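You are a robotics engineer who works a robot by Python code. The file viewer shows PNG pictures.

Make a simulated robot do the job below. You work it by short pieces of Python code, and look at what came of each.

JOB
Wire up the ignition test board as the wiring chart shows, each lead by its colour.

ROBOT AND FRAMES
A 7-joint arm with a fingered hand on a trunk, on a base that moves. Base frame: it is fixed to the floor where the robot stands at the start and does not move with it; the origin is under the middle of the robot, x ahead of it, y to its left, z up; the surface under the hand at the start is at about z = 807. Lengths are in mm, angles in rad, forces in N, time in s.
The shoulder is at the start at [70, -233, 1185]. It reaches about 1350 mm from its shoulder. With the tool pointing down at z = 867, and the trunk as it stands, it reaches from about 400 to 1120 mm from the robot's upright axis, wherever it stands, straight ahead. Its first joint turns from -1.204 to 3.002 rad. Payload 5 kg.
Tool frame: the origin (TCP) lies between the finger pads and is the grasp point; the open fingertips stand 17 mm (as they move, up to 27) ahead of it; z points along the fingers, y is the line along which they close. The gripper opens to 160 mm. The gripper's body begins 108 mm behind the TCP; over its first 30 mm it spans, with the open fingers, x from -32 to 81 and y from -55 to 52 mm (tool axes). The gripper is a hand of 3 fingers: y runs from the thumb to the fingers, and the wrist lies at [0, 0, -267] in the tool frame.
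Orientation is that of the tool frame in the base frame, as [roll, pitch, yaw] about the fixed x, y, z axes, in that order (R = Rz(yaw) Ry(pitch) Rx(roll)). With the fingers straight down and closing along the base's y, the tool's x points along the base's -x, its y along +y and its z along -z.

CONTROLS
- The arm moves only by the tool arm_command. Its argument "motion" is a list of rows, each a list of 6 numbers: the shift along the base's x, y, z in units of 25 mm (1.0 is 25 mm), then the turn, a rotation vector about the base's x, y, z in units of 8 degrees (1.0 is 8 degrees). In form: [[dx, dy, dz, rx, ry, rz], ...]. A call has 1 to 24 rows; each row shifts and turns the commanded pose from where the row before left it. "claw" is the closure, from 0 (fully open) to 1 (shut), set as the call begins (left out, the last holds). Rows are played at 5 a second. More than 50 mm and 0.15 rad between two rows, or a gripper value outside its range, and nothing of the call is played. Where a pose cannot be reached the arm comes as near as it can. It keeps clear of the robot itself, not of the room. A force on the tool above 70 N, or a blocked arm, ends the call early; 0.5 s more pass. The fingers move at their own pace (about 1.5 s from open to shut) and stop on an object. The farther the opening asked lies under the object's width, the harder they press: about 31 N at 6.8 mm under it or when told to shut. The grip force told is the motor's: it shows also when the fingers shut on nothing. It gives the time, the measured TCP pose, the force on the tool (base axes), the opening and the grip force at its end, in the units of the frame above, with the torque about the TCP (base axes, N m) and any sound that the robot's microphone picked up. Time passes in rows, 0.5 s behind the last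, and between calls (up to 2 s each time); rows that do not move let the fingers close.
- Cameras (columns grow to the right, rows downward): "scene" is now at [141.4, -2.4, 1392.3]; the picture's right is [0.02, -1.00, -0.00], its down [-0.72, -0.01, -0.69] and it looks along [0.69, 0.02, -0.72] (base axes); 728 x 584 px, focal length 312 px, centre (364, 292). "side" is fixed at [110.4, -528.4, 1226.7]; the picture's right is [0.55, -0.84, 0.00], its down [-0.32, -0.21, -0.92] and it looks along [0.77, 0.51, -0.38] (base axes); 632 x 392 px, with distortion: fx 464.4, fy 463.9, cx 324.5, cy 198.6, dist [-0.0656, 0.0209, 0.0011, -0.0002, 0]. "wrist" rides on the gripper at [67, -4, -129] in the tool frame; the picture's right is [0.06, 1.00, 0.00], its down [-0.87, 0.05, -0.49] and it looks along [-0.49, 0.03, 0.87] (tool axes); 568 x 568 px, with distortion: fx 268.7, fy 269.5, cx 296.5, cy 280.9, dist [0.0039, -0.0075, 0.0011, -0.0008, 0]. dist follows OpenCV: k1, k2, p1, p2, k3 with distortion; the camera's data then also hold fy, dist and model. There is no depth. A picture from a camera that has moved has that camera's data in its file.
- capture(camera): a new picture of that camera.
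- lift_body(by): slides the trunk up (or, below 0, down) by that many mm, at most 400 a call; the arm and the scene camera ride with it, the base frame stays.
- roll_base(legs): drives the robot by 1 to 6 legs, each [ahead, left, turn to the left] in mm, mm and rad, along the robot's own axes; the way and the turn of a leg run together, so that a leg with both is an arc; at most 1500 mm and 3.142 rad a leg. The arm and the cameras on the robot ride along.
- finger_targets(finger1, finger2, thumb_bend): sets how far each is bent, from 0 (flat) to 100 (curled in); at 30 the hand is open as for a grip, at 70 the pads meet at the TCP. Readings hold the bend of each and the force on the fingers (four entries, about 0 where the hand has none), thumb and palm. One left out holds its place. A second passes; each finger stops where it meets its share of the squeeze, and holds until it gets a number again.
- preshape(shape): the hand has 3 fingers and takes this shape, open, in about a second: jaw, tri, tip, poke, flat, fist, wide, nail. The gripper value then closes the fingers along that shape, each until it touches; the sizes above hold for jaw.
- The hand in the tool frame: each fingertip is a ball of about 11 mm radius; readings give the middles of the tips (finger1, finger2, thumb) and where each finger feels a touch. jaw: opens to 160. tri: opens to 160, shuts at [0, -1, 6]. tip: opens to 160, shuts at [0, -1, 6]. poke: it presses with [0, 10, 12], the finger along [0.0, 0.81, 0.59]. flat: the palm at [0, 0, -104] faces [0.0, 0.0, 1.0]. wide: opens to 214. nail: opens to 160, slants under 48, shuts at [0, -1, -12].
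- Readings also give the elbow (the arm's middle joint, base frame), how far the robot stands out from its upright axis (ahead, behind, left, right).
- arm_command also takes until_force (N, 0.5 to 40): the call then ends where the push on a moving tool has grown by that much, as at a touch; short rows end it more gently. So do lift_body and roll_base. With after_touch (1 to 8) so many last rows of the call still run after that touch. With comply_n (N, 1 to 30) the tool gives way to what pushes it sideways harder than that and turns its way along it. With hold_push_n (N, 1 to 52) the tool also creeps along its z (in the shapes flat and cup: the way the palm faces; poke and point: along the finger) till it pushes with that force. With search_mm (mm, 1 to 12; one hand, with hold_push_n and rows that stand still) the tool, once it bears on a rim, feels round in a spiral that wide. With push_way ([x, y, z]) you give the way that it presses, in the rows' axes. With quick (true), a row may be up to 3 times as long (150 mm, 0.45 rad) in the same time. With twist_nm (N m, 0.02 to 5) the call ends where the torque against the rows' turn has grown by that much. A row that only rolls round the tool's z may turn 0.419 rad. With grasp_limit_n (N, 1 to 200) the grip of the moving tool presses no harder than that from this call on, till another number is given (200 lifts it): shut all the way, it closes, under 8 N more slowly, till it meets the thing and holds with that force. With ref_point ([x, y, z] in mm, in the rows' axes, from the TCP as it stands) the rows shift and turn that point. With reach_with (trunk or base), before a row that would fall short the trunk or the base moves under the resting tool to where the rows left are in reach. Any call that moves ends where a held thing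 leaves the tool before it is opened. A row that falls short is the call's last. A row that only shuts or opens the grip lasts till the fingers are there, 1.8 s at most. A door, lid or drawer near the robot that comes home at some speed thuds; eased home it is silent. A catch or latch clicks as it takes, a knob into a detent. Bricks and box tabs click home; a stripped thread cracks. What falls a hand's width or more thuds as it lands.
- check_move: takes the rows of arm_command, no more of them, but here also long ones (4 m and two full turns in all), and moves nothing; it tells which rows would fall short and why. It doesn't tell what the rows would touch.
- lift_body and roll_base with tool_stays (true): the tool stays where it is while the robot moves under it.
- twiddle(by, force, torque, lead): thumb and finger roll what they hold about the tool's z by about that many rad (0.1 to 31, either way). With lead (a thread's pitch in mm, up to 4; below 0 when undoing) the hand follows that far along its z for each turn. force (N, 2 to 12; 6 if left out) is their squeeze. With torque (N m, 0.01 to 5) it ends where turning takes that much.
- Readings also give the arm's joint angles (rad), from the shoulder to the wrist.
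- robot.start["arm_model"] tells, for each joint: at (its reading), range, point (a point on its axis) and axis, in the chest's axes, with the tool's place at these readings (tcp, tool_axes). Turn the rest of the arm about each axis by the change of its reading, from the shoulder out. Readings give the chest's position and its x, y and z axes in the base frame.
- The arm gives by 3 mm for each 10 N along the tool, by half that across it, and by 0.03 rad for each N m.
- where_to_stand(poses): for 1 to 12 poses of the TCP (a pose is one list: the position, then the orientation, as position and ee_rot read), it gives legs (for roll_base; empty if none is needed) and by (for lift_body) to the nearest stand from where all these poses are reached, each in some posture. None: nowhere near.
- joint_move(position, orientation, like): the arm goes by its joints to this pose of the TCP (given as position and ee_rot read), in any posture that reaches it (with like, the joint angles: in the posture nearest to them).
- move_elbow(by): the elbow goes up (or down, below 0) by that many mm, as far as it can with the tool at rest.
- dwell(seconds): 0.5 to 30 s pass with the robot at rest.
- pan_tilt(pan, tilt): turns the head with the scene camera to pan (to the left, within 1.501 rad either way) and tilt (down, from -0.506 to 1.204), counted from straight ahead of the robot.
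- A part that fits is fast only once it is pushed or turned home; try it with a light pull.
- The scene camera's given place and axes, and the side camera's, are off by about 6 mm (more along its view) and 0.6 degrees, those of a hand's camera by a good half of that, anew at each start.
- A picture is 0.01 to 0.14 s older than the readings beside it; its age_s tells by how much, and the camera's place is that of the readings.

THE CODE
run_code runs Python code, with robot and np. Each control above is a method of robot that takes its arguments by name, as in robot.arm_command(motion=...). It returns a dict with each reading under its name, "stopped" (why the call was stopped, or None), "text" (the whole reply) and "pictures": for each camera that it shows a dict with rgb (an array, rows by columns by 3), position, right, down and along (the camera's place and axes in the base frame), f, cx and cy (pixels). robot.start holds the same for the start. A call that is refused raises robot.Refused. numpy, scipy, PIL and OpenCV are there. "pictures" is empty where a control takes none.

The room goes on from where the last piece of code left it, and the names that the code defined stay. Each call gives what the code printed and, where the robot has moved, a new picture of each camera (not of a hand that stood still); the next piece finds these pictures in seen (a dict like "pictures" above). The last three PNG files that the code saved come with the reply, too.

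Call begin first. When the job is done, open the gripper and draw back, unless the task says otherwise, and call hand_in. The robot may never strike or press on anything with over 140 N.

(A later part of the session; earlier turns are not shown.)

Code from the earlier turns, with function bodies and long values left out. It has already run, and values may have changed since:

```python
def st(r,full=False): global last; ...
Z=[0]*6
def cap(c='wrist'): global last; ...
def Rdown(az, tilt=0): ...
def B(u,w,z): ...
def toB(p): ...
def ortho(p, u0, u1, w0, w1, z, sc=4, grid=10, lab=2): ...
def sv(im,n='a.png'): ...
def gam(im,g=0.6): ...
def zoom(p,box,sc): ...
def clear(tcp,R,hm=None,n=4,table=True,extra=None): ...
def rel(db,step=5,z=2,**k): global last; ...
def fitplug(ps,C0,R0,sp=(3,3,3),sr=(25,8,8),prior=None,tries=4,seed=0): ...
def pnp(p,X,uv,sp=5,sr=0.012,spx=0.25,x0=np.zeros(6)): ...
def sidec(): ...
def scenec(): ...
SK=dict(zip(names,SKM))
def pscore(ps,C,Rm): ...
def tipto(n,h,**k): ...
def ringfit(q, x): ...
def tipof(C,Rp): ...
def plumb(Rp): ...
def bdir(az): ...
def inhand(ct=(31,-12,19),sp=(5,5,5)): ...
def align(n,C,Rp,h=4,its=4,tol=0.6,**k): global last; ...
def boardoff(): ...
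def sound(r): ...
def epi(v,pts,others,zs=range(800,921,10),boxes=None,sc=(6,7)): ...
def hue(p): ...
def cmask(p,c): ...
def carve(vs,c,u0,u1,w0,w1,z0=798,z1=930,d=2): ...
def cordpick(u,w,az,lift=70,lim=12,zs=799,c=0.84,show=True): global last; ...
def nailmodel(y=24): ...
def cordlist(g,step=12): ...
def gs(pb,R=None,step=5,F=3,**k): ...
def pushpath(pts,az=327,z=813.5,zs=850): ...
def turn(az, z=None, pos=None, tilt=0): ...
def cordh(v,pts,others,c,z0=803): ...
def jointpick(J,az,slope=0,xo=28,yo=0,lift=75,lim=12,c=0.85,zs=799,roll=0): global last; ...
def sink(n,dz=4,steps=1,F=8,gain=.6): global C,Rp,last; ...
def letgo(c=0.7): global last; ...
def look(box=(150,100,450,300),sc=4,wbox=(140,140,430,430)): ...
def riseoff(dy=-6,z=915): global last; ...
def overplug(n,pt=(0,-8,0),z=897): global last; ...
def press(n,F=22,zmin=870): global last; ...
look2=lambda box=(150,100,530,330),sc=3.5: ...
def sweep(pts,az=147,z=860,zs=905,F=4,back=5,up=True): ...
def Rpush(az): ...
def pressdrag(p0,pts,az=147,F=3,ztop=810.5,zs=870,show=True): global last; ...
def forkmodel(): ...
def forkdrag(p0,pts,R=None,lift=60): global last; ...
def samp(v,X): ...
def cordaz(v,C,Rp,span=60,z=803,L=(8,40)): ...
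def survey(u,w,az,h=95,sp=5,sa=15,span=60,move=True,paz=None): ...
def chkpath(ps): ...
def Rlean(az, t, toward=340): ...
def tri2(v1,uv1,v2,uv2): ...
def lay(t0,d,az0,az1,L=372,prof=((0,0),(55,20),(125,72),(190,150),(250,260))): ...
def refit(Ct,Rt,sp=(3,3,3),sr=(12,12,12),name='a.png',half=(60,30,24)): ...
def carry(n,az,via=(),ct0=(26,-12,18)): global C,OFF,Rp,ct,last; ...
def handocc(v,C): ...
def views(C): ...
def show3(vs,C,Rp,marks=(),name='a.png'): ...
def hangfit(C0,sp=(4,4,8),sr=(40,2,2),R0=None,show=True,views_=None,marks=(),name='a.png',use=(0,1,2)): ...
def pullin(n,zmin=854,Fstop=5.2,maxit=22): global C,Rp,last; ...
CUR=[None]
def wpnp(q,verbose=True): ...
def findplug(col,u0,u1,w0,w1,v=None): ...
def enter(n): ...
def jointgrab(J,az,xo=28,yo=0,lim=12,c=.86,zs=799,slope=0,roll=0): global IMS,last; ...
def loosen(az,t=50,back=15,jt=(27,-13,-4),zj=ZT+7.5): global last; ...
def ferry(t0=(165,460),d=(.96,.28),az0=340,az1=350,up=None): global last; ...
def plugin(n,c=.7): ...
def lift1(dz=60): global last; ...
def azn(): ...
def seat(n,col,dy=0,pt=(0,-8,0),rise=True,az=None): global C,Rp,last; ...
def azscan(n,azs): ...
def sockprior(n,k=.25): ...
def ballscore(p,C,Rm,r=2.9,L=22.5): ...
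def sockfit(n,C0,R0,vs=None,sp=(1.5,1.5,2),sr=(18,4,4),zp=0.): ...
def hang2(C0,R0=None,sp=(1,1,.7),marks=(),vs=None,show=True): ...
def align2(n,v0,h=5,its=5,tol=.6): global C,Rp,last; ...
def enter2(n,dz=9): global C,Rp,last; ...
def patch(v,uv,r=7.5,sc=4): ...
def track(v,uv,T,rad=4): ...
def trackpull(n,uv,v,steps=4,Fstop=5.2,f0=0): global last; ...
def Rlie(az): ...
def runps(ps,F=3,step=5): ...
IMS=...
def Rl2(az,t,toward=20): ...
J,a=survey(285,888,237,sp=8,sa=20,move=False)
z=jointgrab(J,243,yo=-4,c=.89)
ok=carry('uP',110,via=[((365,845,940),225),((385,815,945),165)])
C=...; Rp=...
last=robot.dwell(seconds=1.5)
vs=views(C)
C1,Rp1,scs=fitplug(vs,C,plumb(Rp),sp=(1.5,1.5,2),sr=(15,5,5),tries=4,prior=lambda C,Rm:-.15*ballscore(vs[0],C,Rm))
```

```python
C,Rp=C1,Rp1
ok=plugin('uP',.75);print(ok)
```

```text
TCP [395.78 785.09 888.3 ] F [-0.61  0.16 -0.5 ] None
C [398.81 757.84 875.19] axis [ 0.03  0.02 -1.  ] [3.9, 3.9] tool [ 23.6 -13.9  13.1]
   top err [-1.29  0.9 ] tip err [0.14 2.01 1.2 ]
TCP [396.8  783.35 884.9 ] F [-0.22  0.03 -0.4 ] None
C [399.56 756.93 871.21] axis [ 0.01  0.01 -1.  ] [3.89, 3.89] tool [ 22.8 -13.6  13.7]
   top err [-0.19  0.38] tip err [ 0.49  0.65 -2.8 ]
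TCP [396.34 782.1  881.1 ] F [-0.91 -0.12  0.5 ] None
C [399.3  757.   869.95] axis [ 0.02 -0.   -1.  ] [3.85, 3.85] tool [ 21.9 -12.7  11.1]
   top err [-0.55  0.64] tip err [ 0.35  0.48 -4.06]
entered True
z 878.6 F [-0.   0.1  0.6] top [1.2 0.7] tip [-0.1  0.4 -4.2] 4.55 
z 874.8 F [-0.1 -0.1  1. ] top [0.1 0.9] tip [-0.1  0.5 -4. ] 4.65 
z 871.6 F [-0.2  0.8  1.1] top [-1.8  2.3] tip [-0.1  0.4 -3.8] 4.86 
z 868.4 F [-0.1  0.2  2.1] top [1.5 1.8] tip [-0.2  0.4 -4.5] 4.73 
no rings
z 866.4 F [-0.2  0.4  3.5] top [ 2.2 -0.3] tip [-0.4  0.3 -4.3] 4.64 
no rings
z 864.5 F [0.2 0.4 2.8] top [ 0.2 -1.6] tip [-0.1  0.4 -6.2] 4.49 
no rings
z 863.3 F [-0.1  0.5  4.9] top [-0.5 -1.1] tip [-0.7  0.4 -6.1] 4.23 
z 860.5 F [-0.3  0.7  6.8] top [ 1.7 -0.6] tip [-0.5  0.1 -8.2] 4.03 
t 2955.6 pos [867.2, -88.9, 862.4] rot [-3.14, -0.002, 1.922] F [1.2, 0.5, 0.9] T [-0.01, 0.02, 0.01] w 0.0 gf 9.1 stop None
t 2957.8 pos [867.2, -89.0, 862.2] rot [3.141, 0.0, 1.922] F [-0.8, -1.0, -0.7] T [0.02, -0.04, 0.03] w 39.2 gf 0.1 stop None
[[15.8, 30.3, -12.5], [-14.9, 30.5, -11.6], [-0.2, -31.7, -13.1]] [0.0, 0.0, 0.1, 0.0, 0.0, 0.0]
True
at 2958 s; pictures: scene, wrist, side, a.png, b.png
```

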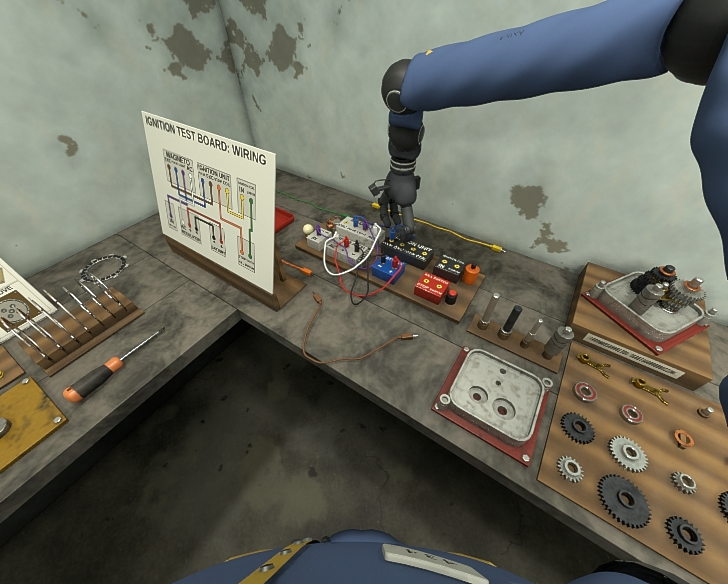

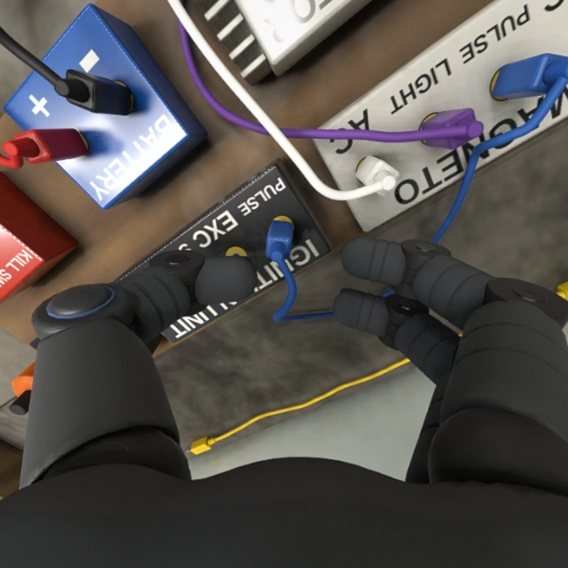

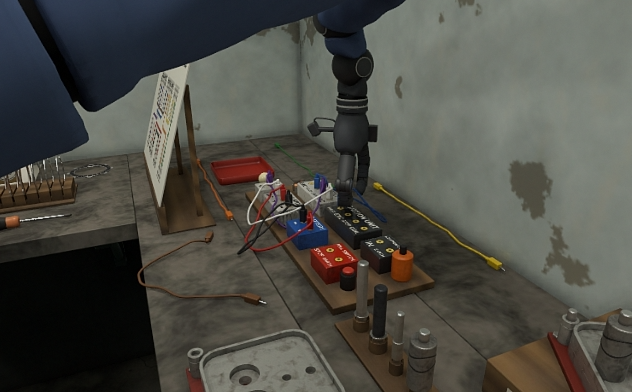

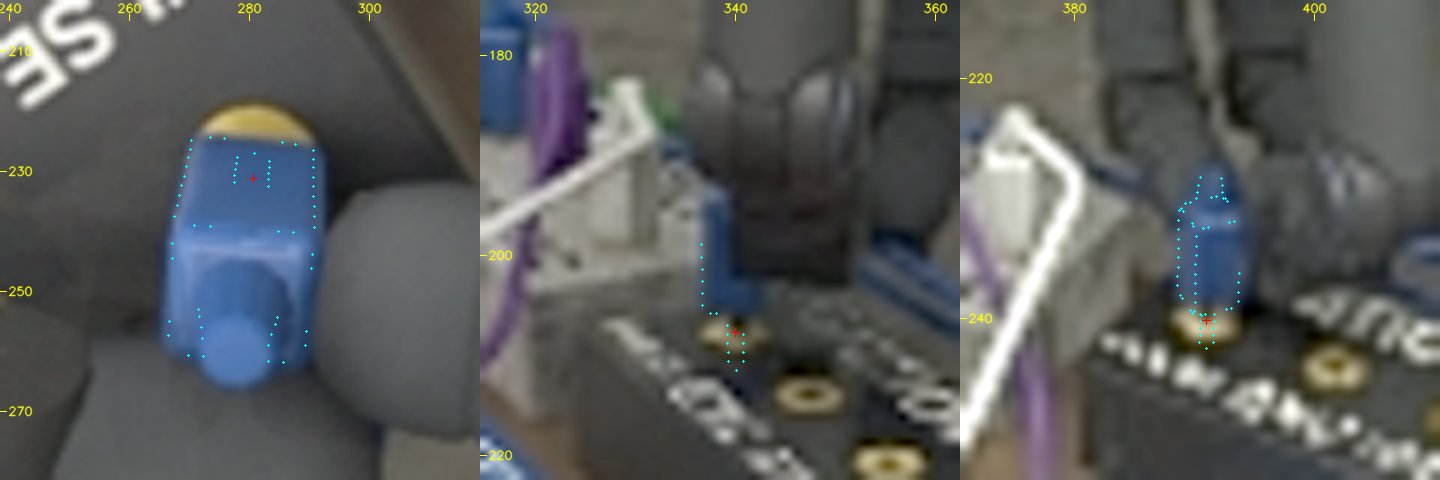

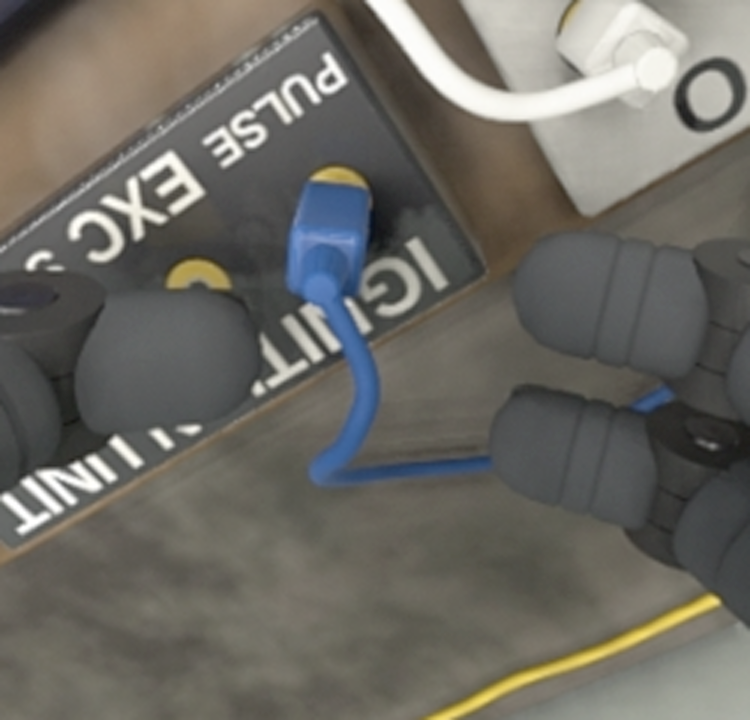

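```python
seat('uP','blue')
```

```text
t 2961.5 pos [868.1, -88.7, 914.0] rot [3.141, 0.0, 1.922] F [0.9, 1.2, -0.2] T [0.04, 0.01, 0.01] w 39.2 gf 0.0 stop None
before [399.45 756.21 867.55] [ 0.01  0.02 -1.  ] [4.0, 4.0]
press az 105.12248822414422 6.9228511871728
off [-0.14  0.97  0.  ]
err [-0.78 -0.04 -0.2 ]
  z 887.7 [ 0.86 -0.32 -0.7 ]  
  z 886.6 [ 0.52  0.62 -0.2 ]  
  z 883.6 [-0.49 -0.39  1.7 ]  
  z 883.4 [-0.11 -0.17  3.6 ]  
  z 881.7 [ 0.28 -0.3   8.1 ]  
  z 880.8 [ 0.83  0.54 10.3 ]  
  z 878.2 [0.  0.  8.1]  
  z 876.0 [-0.57 -0.7  13.2 ]  
  z 875.7 [-0.58 -2.73 16.  ]  
  z 875.2 [-3.08 -2.53 20.1 ]  
after [399.54 756.3  857.93] [ 0.01  0.   -1.  ] [3.54, 3.54]
{'mL': 'purple', 'lIN': 'purple', 'r+': 'red', 'b+': 'red', 'r-': 'black', 'b-': 'black', 'rAC': 'white', 'mAC': 'white', 'mP': 'blue', 'uP': 'blue'}
at 2986 s; pictures: scene, wrist, side, c.png
```

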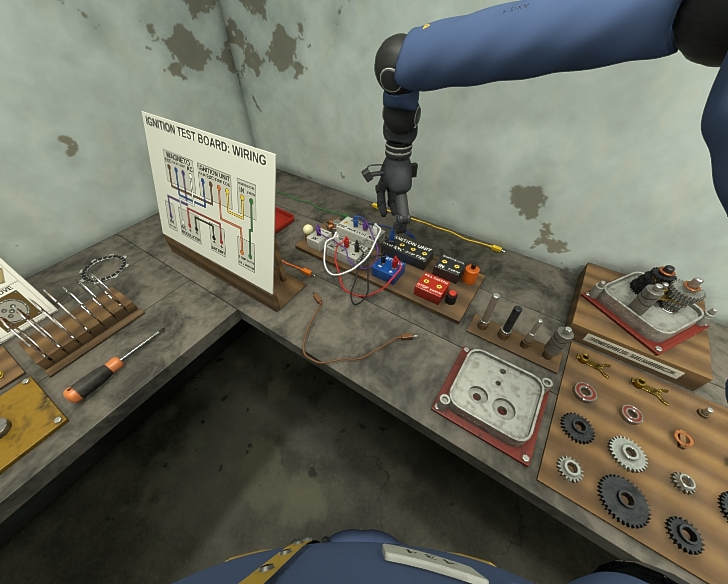

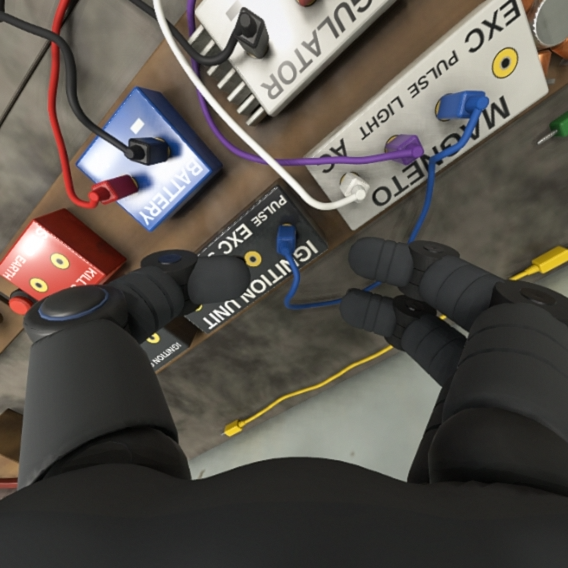

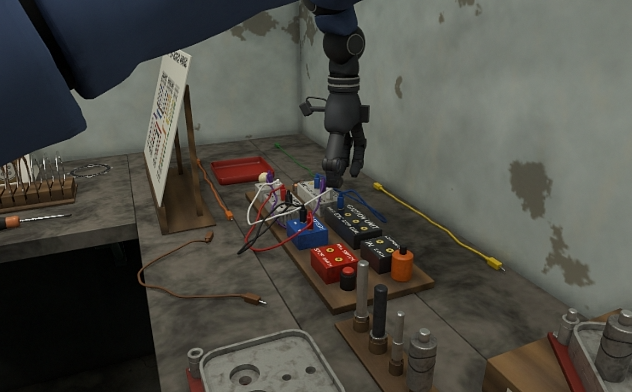

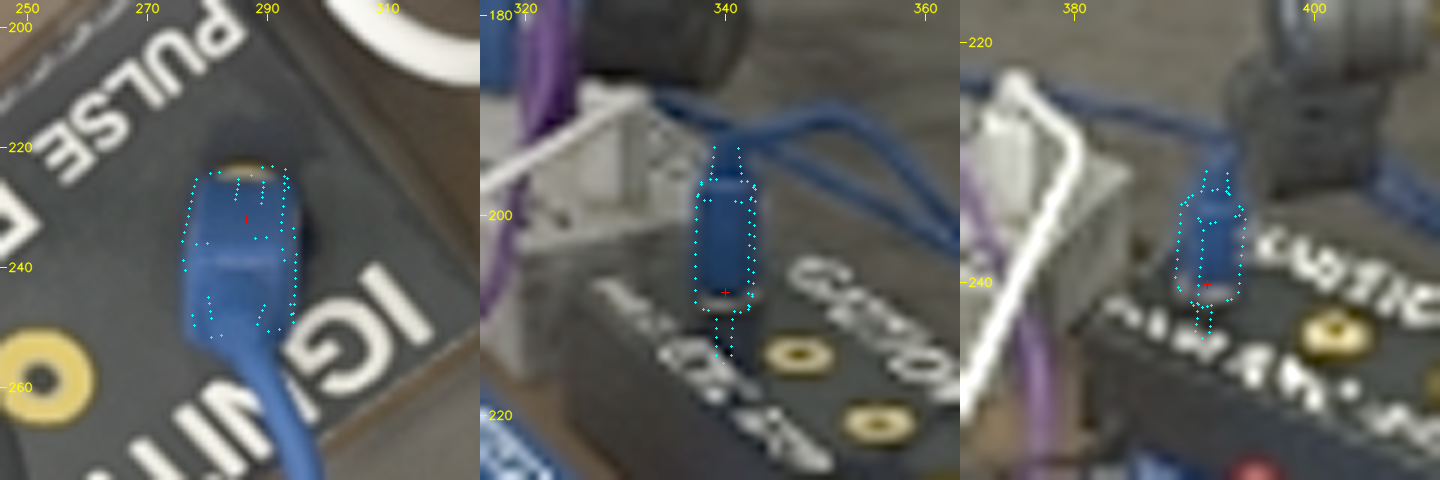

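```python
rel((0,0,60),step=10);last=robot.arm_command(motion=[Z]*4,claw=.86)
gs((330,680,980),Rdown(190),step=15,F=4);gs((250,520,960),Rdown(280),step=15,F=4);gs((245,495,895),Rdown(290),step=10,F=3)
J,a=survey(219,520,290,sp=6,sa=15,move=False,paz=272)
azscan('uE',[85,95,105,115]);azscan('mE',[180,195,205,220,237])
```

```text
C [218.4  518.48 805.01] az 276.7 pitch 2.5 roll -3.3 tip [198.04 535.4  803.87] [5.2, 5.2, 5.15]
J [235.68 504.1  805.97] cord az 304.4 score 40
85 [(15.2, 'plug_uP', 'f1_0'), (42.6, 'plug_b+', 'th1')] [(26.8, 'plug_uP', 'f1_0')]
95 [(11.7, 'plug_uP', 'f1_0'), (50.0, 'plug_b+', 'th1')] [(21.1, 'plug_uP', 'f1_0')]
105 [(7.5, 'plug_uP', 'f1_0'), (44.3, 'plug_mAC', 'f1_1')] [(15.2, 'plug_uP', 'f1_0')]
115 [(2.4, 'plug_uP', 'f1_0'), (35.2, 'plug_mAC', 'f1_1')] [(9.3, 'plug_uP', 'f1_0')]
180 [(15.8, 'plug_mP', 'th1'), (37.0, 'plug_mL', 'th1')] [(17.3, 'plug_mP', 'th0')]
195 [(23.2, 'plug_mP', 'th0'), (34.1, 'plug_lIN', 'f1_1')] [(24.1, 'lamp', 'f1_0')]
205 [(26.7, 'plug_lIN', 'f1_1'), (27.0, 'plug_mP', 'th0')] [(14.6, 'plug_lIN', 'f1_1')]
220 [(21.3, 'plug_lIN', 'f1_1'), (27.7, 'plug_mP', 'f1_0')] [(5.2, 'plug_lIN', 'f1_1')]
237 [(17.5, 'plug_lIN', 'f2_1'), (23.5, 'plug_mP', 'f1_0')] [(1.1, 'plug_lIN', 'f2_1')]
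at 3009 s; pictures: scene, wrist, side, a.png
```

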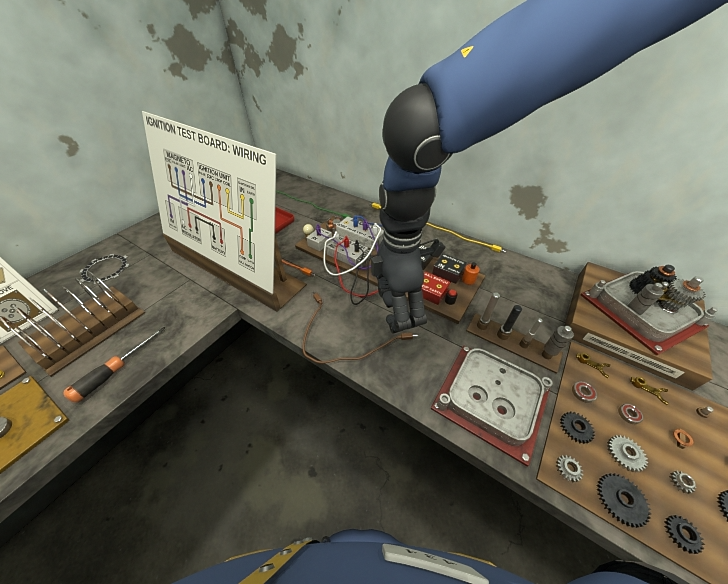

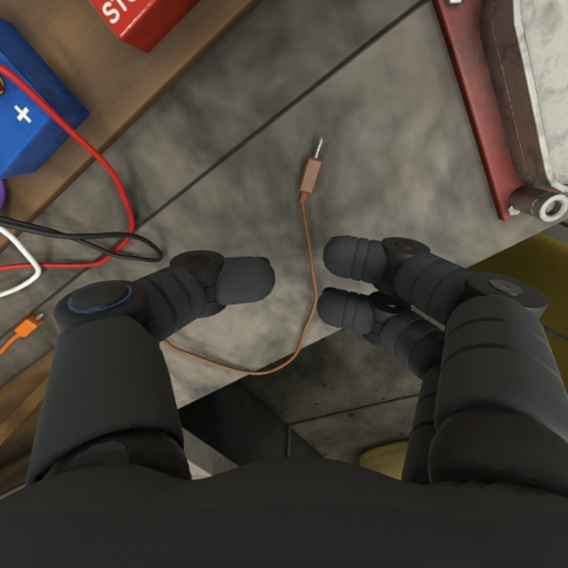

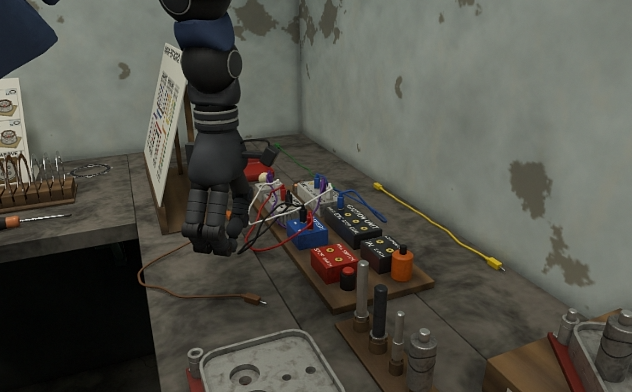

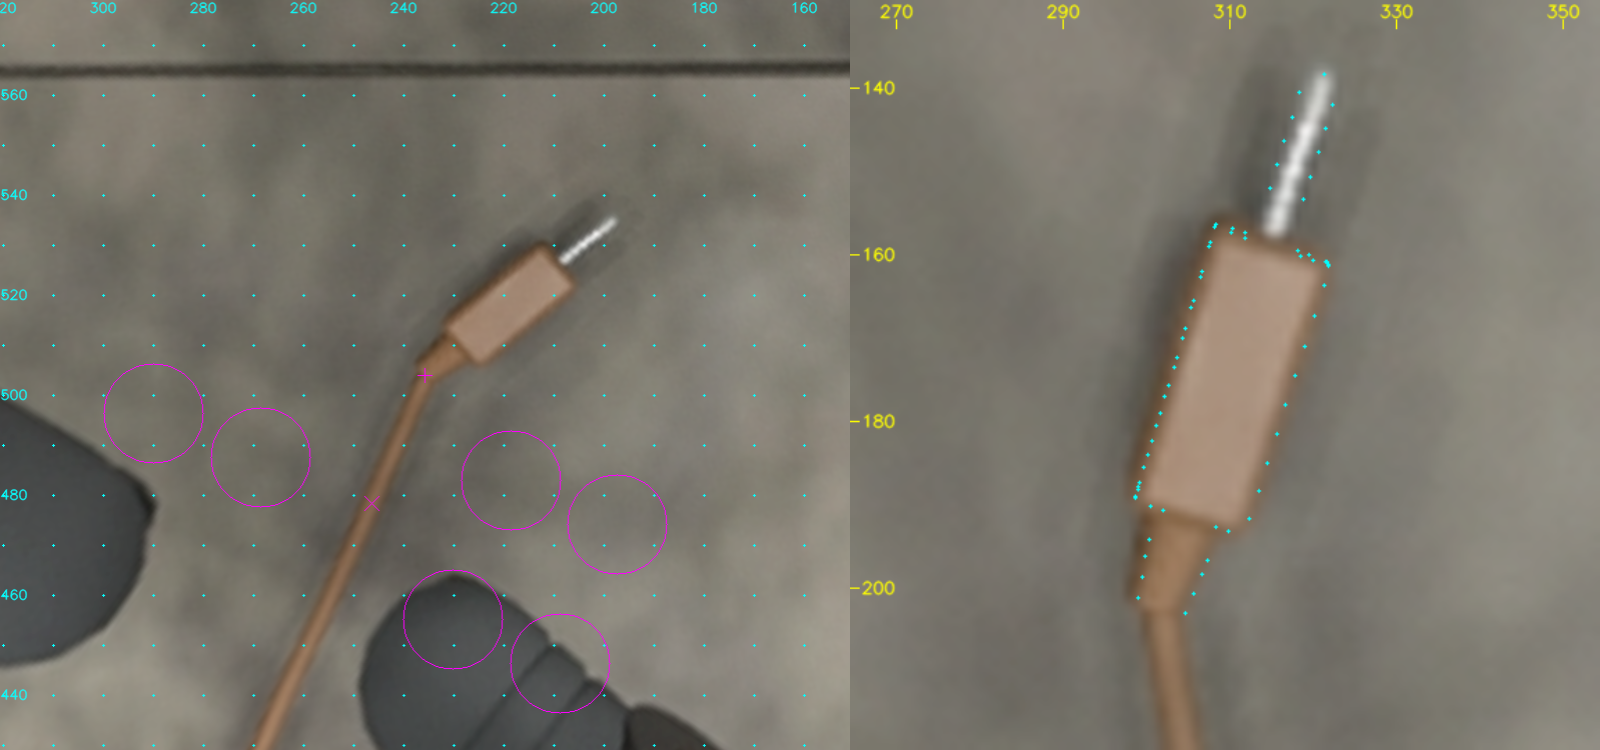

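```python
z=jointgrab(J,304,yo=0,c=.86);print(z)
if z<800.6 and not last['stopped']: lift1(70)
psA=[((265,490,980),Rdown(304)),((300,490,1110),Rdown(304)),((310,490,1215),Rlean(304,3,20)),((230,570,1280),Rlean(295,6,20)),((230,720,1295),Rlean(250,12,20)),((150,830,1290),Rlean(200,15,10)),((60,850,1260),Rlean(165,14,0)),((30,856,1195),Rlean(155,10,0))]
psB=[((30,856,1171),Rlean(155,9,0)),((85,856,1151),Rlean(155,8,0)),((155,855,1099),Rlean(150,6,0)),((220,850,1021),Rlean(140,3,0)),((285,835,945),Rdown(125))]
print(chkpath(psA+psB))
for p,R in psA[-3:]+psB: print(clear(B(*p),R,nailmodel(7),n=1),end='')
```

```text
[(64.3, 'gearcase', 'f1_1'), (105.5, 'base', 'th1'), (111.3, 'kill', 'cam0')]
t 3019.1 pos [533.5, -54.5, 799.5] rot [-3.139, 0.003, -0.972] F [0.7, -0.3, 0.4] T [0.03, -0.04, 0.02] w 22.6 gf 0.1 stop stopped in row 16: the force on the tool changed by as much as was asked; the commanded pose now lies on the row's line, as far along as the tool got
[0.5, 0.5, 0.0, 0.1, 2.3, 0.0] [[15.5, 6.2, -11.9], [-15.0, 4.9, -12.4], [0.1, -9.8, -13.5]]
799.5
t 3026.5 pos [534.3, -53.3, 866.6] rot [3.141, 0.002, -0.979] F [0.1, 0.0, 0.6] T [0.02, 0.0, 0.01] w 0.0 gf 20.2 stop None
[1, 3, 4, 6, 8, 10, 12, 13, 14, 15, 16, 17, 18] every row is in reach

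True
[(79.1, 'wall', 'th1')][(87.1, 'wall', 'back0')][(71.4, 'wall', 'back0')][(69.3, 'wall', 'back0')][(67.3, 'wall', 'back0')][(63.9, 'wall', 'back0')][(63.1, 'wall', 'back0')][(71.9, 'wall', 'wrist1')]
at 3027 s; pictures: scene, wrist, side, b.png
```

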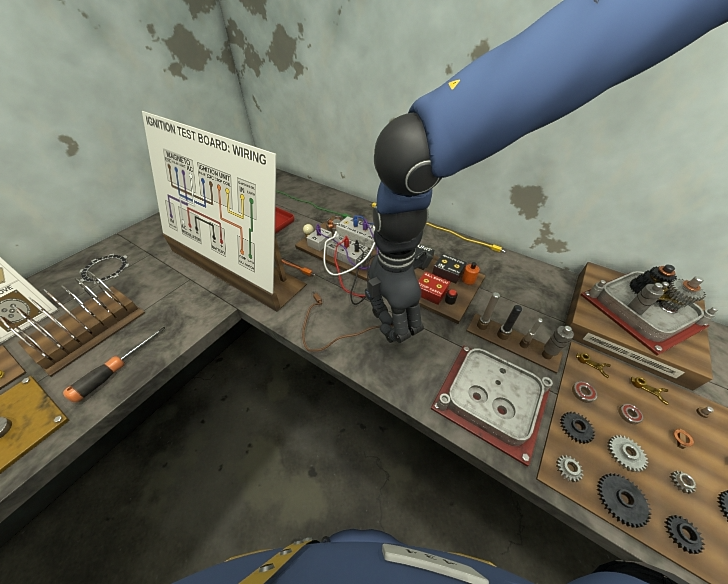

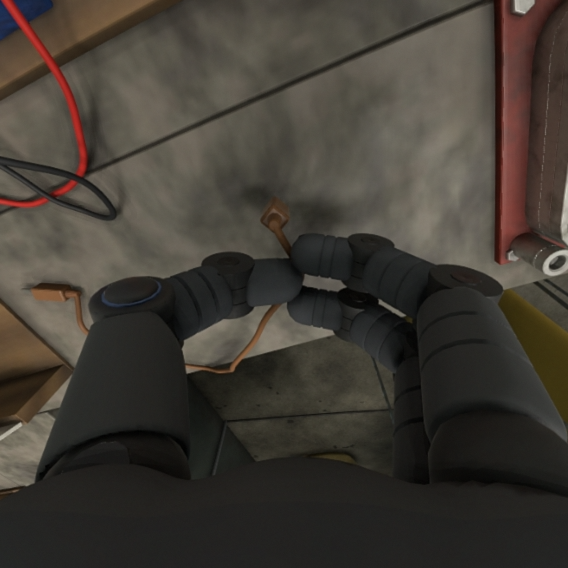

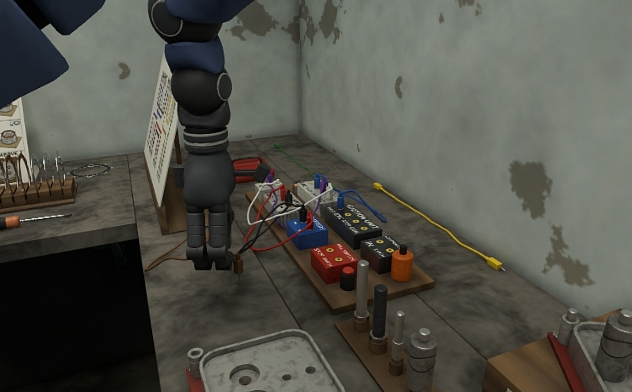

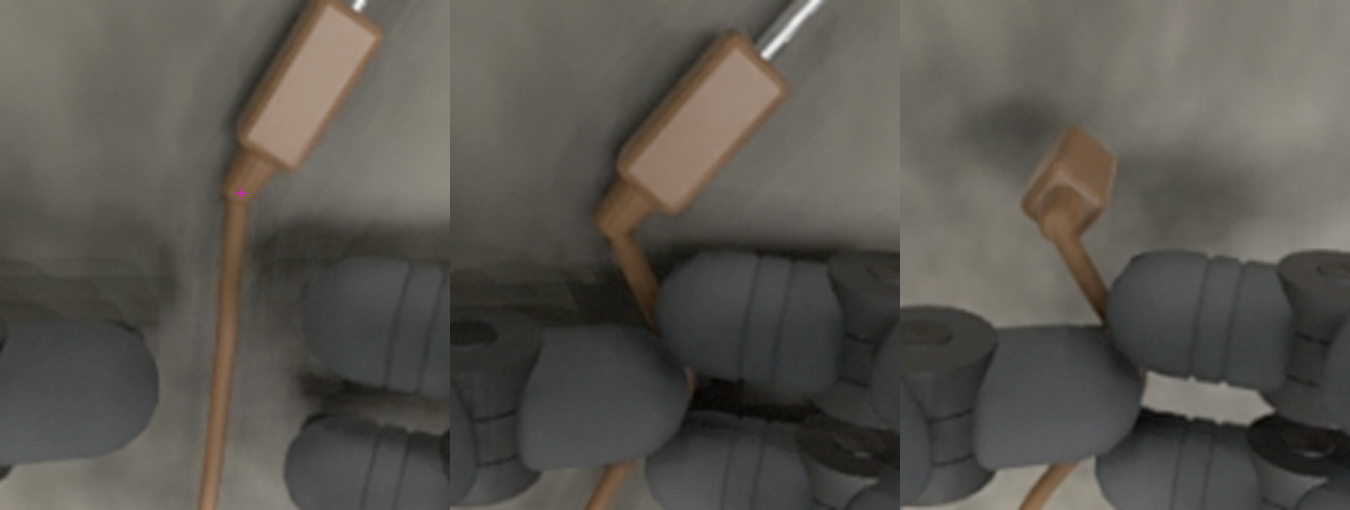

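```python
ok=runps(psA[:4]);last=robot.dwell(seconds=1.5);im0=zoom(cap('side'),(100,60,380,350),2)
ok=ok and runps(psA[4:]);last=robot.dwell(seconds=3);im1=zoom(cap('side'),(350,60,630,350),2);sv(np.hstack([im0,im1]),'a.png')
ok=ok and runps(psB);last=robot.dwell(seconds=.5);print(ok);st(last)
sv(ortho(scenec(),-40,460,720,980,806,2.4),'b.png')
```

```text
[1, 3, 4, 6] every row is in reach

[2, 4, 6, 7] every row is in reach

[1, 2, 3, 4, 5] every row is in reach

True
t 3103.1 pos [857.5, -213.9, 942.2] rot [-3.141, 0.001, 2.182] F [-0.5, 0.7, -0.2] T [0.0, 0.01, 0.0] w 0.0 gf 20.3 stop None
at 3103 s; pictures: scene, wrist, side, a.png, b.png
```

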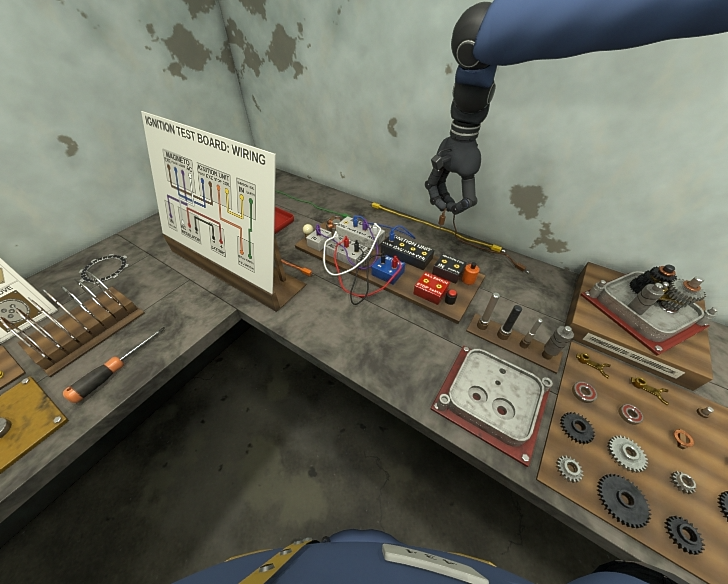

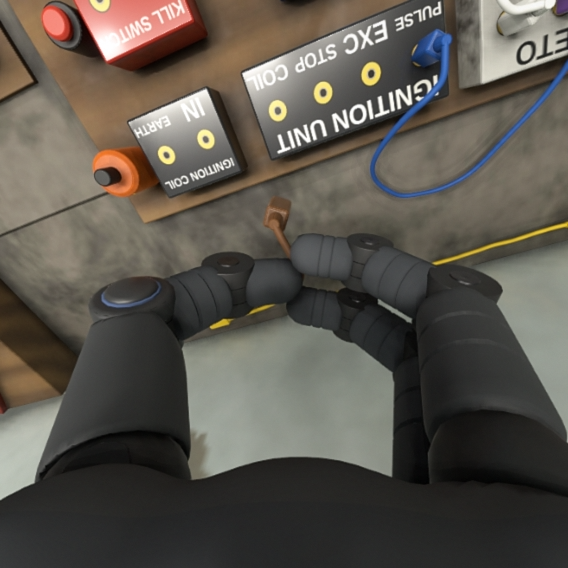

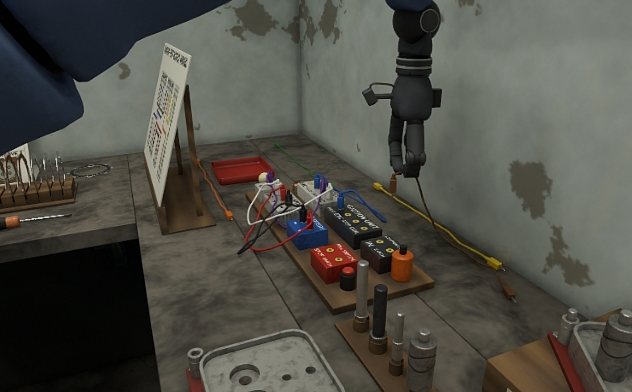

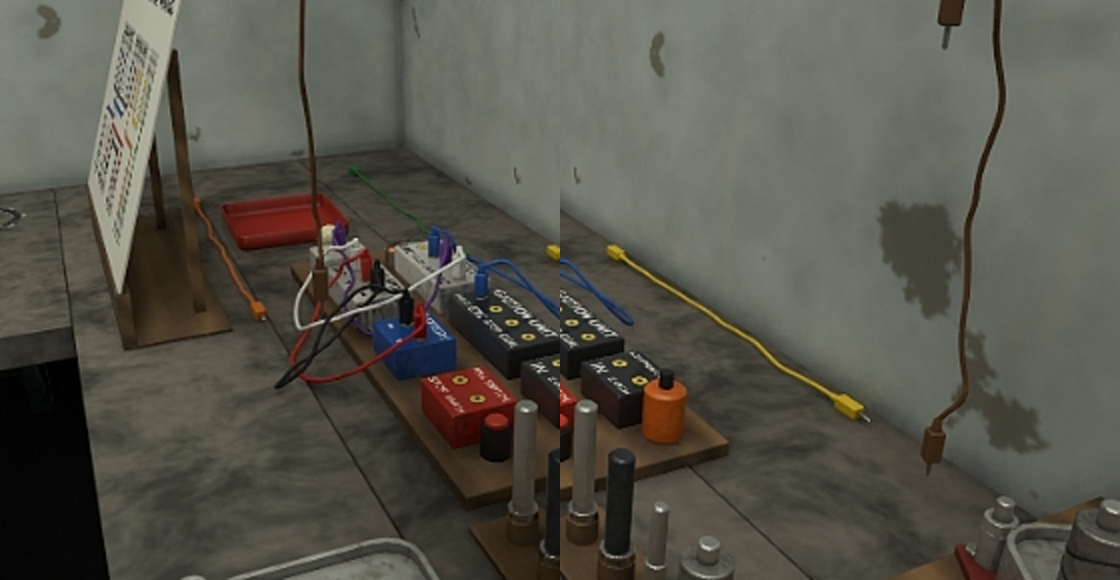

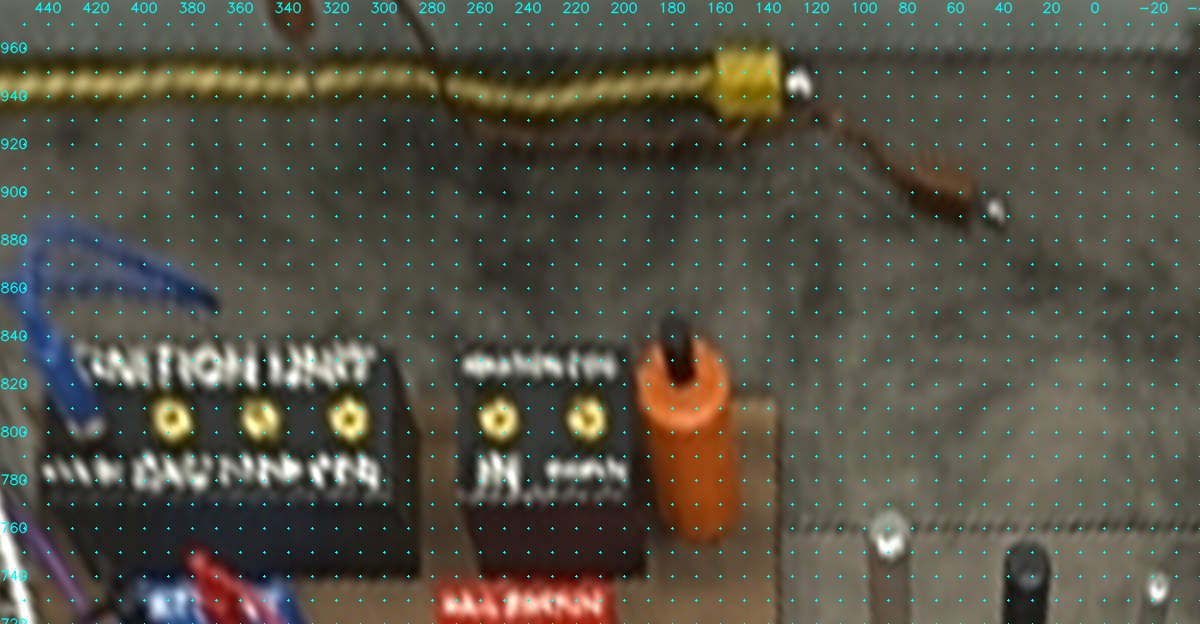

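```python
ims=[]
for p in ((320,760,945),(345,715,945)):
    gs(p,Rdown(115),step=4,F=2.5);ims.append(ortho(scenec(),-40,460,740,980,806,2.4))
sv(np.vstack(ims),'b.png')
```

```text
at 3116 s; pictures: scene, wrist, side, b.png
```

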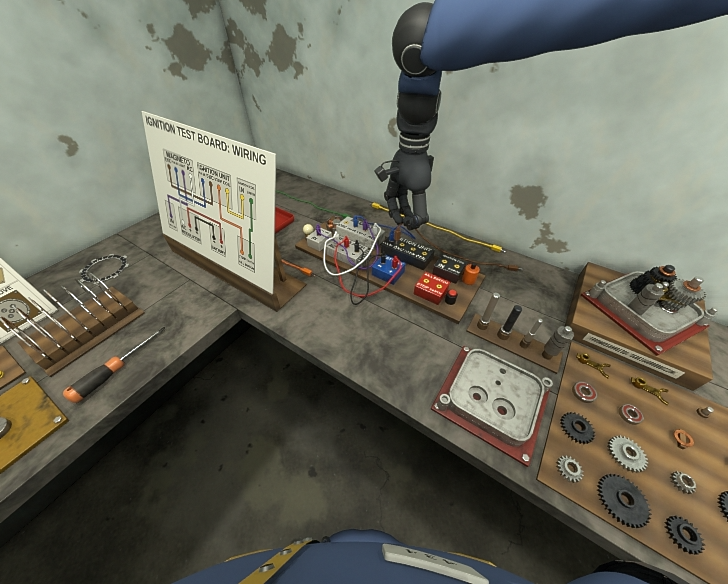

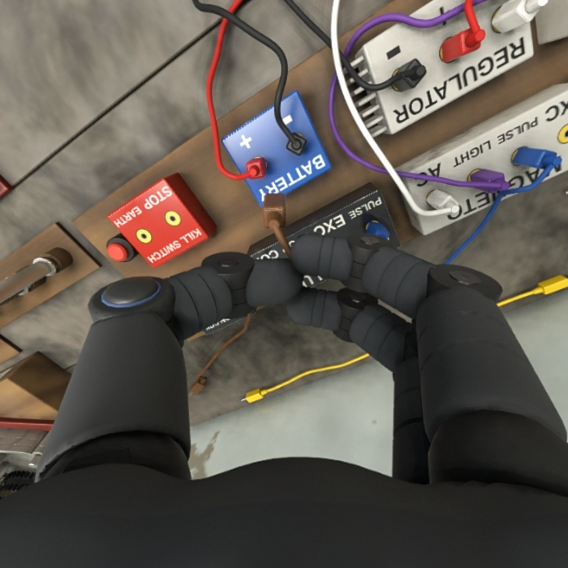

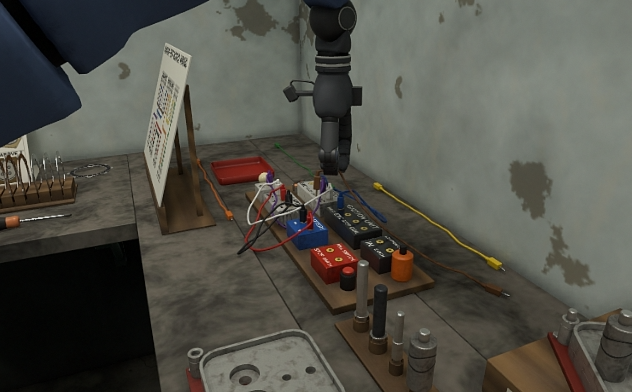

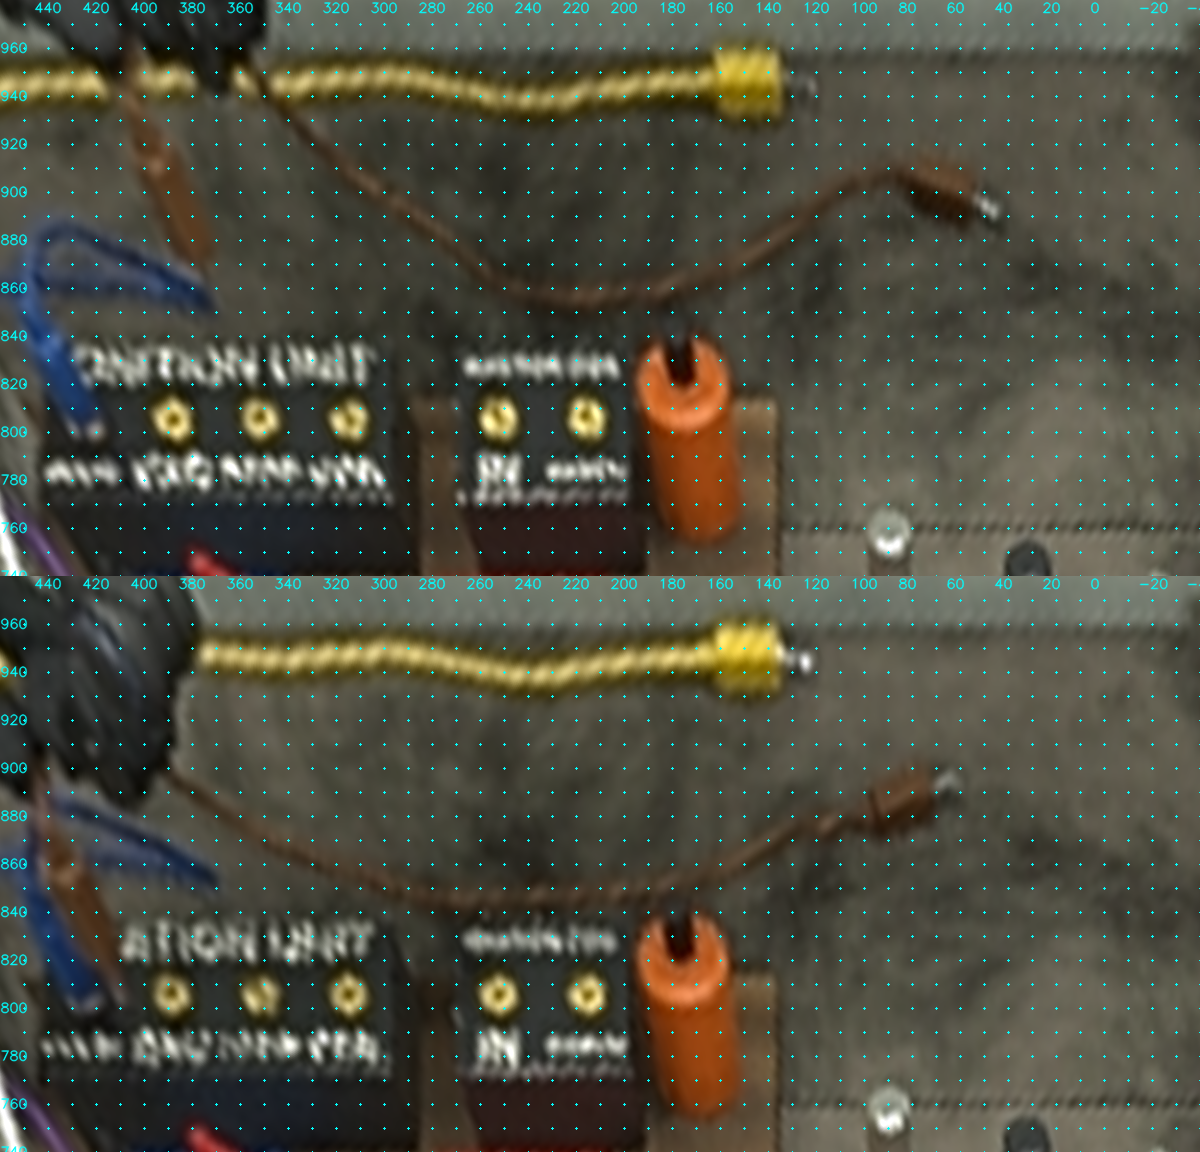

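```python
CUR[0]='uE'
gs((340,770,945),Rdown(100),step=5,F=3);last=robot.dwell(seconds=2)
ok=carry('uE',92,ct0=(25,-14,13))
if ok: C,Rp=align('uE',C,Rp,h=5)
```

```text
C [349.61 743.25 931.57] axis [ 0.03 -0.02 -1.  ] [3.54, 3.54] tool [ 24.  -13.   15.6]
in tool [ 24.01 -13.05  15.56]
[(8.8, 'unit', 'f1_0'), (12.0, 'plug_uP', 'f1_0'), (39.1, 'base', 'f1_0')] [(12.5, 'unit', 'th0'), (25.0, 'plug_uP', 'f1_0')]
C [366.17 756.1  887.12] axis [-0. -0. -1.] [3.5, 3.48] tool [ 25.7 -14.6  16.8]
in tool [ 25.69 -14.6   16.76]
C [365.45 756.59 882.69] axis [ 0.01  0.   -1.  ] [4.21, 4.21] tool [ 24.8 -14.3  13.8]
  err [-0.03 -0.01  8.78]
at 3133 s; pictures: scene, wrist, side, a.png
```

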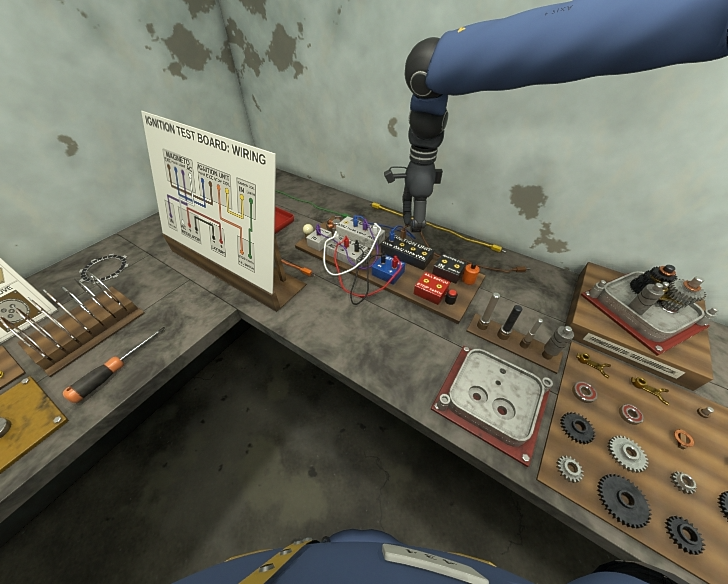

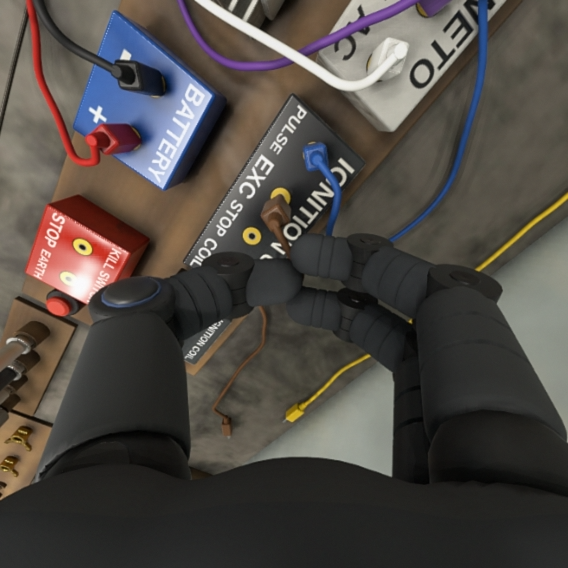

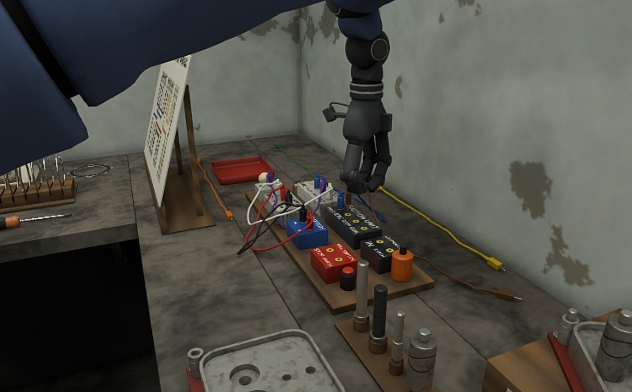

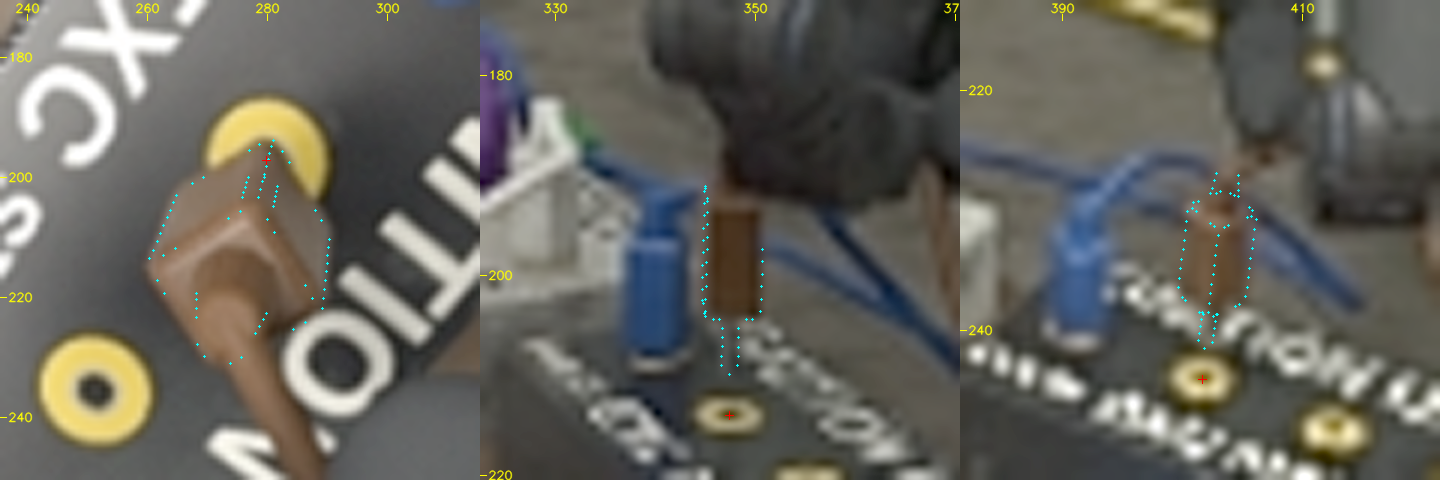

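```python
sink('uE',3,1)
ok=plugin('uE',.75);print(ok)
```

```text
TCP [352.88 781.84 894.  ] F [0.66 0.65 0.5 ] None
C [365.48 756.76 879.95] axis [ 0.02 -0.02 -1.  ] [4.27, 4.27] tool [ 24.7 -13.4  13.9]
   top err [-0.46  0.6 ] tip err [ 0.57 -0.34  6.05]
TCP [352.1  782.11 889.5 ] F [0.83 0.18 0.  ] None
C [365.04 756.92 873.6 ] axis [ 0.02 -0.01 -1.  ] [3.93, 3.93] tool [ 25.  -13.3  15.8]
   top err [-0.83  0.63] tip err [ 0.04 -0.04 -0.31]
TCP [352.75 783.11 885.5 ] F [0.33 0.14 0.4 ] None
C [365.72 756.69 872.58] axis [ 0.    0.03 -1.  ] [3.8, 3.78] tool [ 25.8 -14.3  12.8]
   top err [ 0.24 -0.51] tip err [ 0.25  0.81 -1.32]
TCP [352.9  782.06 881.8 ] F [-1.2   0.54  0.4 ] None
C [365.54 756.75 870.51] axis [ 0.  0. -1.] [3.81, 3.81] tool [ 24.9 -13.6  11.2]
   top err [0.02 0.07] tip err [ 0.12  0.25 -3.41]
entered True
z 877.5 F [0.2 0.3 0.5] top [0.1 0.2] tip [-0.3  0.5 -3.3] 4.39 
z 874.7 F [0.4 0.1 0.8] top [-0.3  1.2] tip [-0.2  0.6 -3.6] 4.49 
z 871.1 F [-0.4  0.3  1. ] top [-1.2  1.4] tip [-0.1 -0.  -3.3] 4.02 
z 867.2 F [-0.7  1.   1. ] top [-1.8  0.3] tip [-0.2 -0.1 -3.2] 4.02 
z 866.4 F [ 0.2 -0.1  1.9] top [0.7 0.4] tip [-0.1  0.1 -3.3] 4.09 
z 863.1 F [0.1 0.7 2.7] top [2.5 0.7] tip [-0.3  0.1 -3.3] 3.65 
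z 861.3 F [-0.1  1.   3.3] top [ 2.5 -1. ] tip [-0.2  0.1 -3.4] 3.39 
z 860.5 F [0.4 0.9 5.2] top [1.  0.7] tip [-0.1  0.  -3.7] 3.15 
False
at 3150 s; pictures: scene, wrist, side, a.png
```

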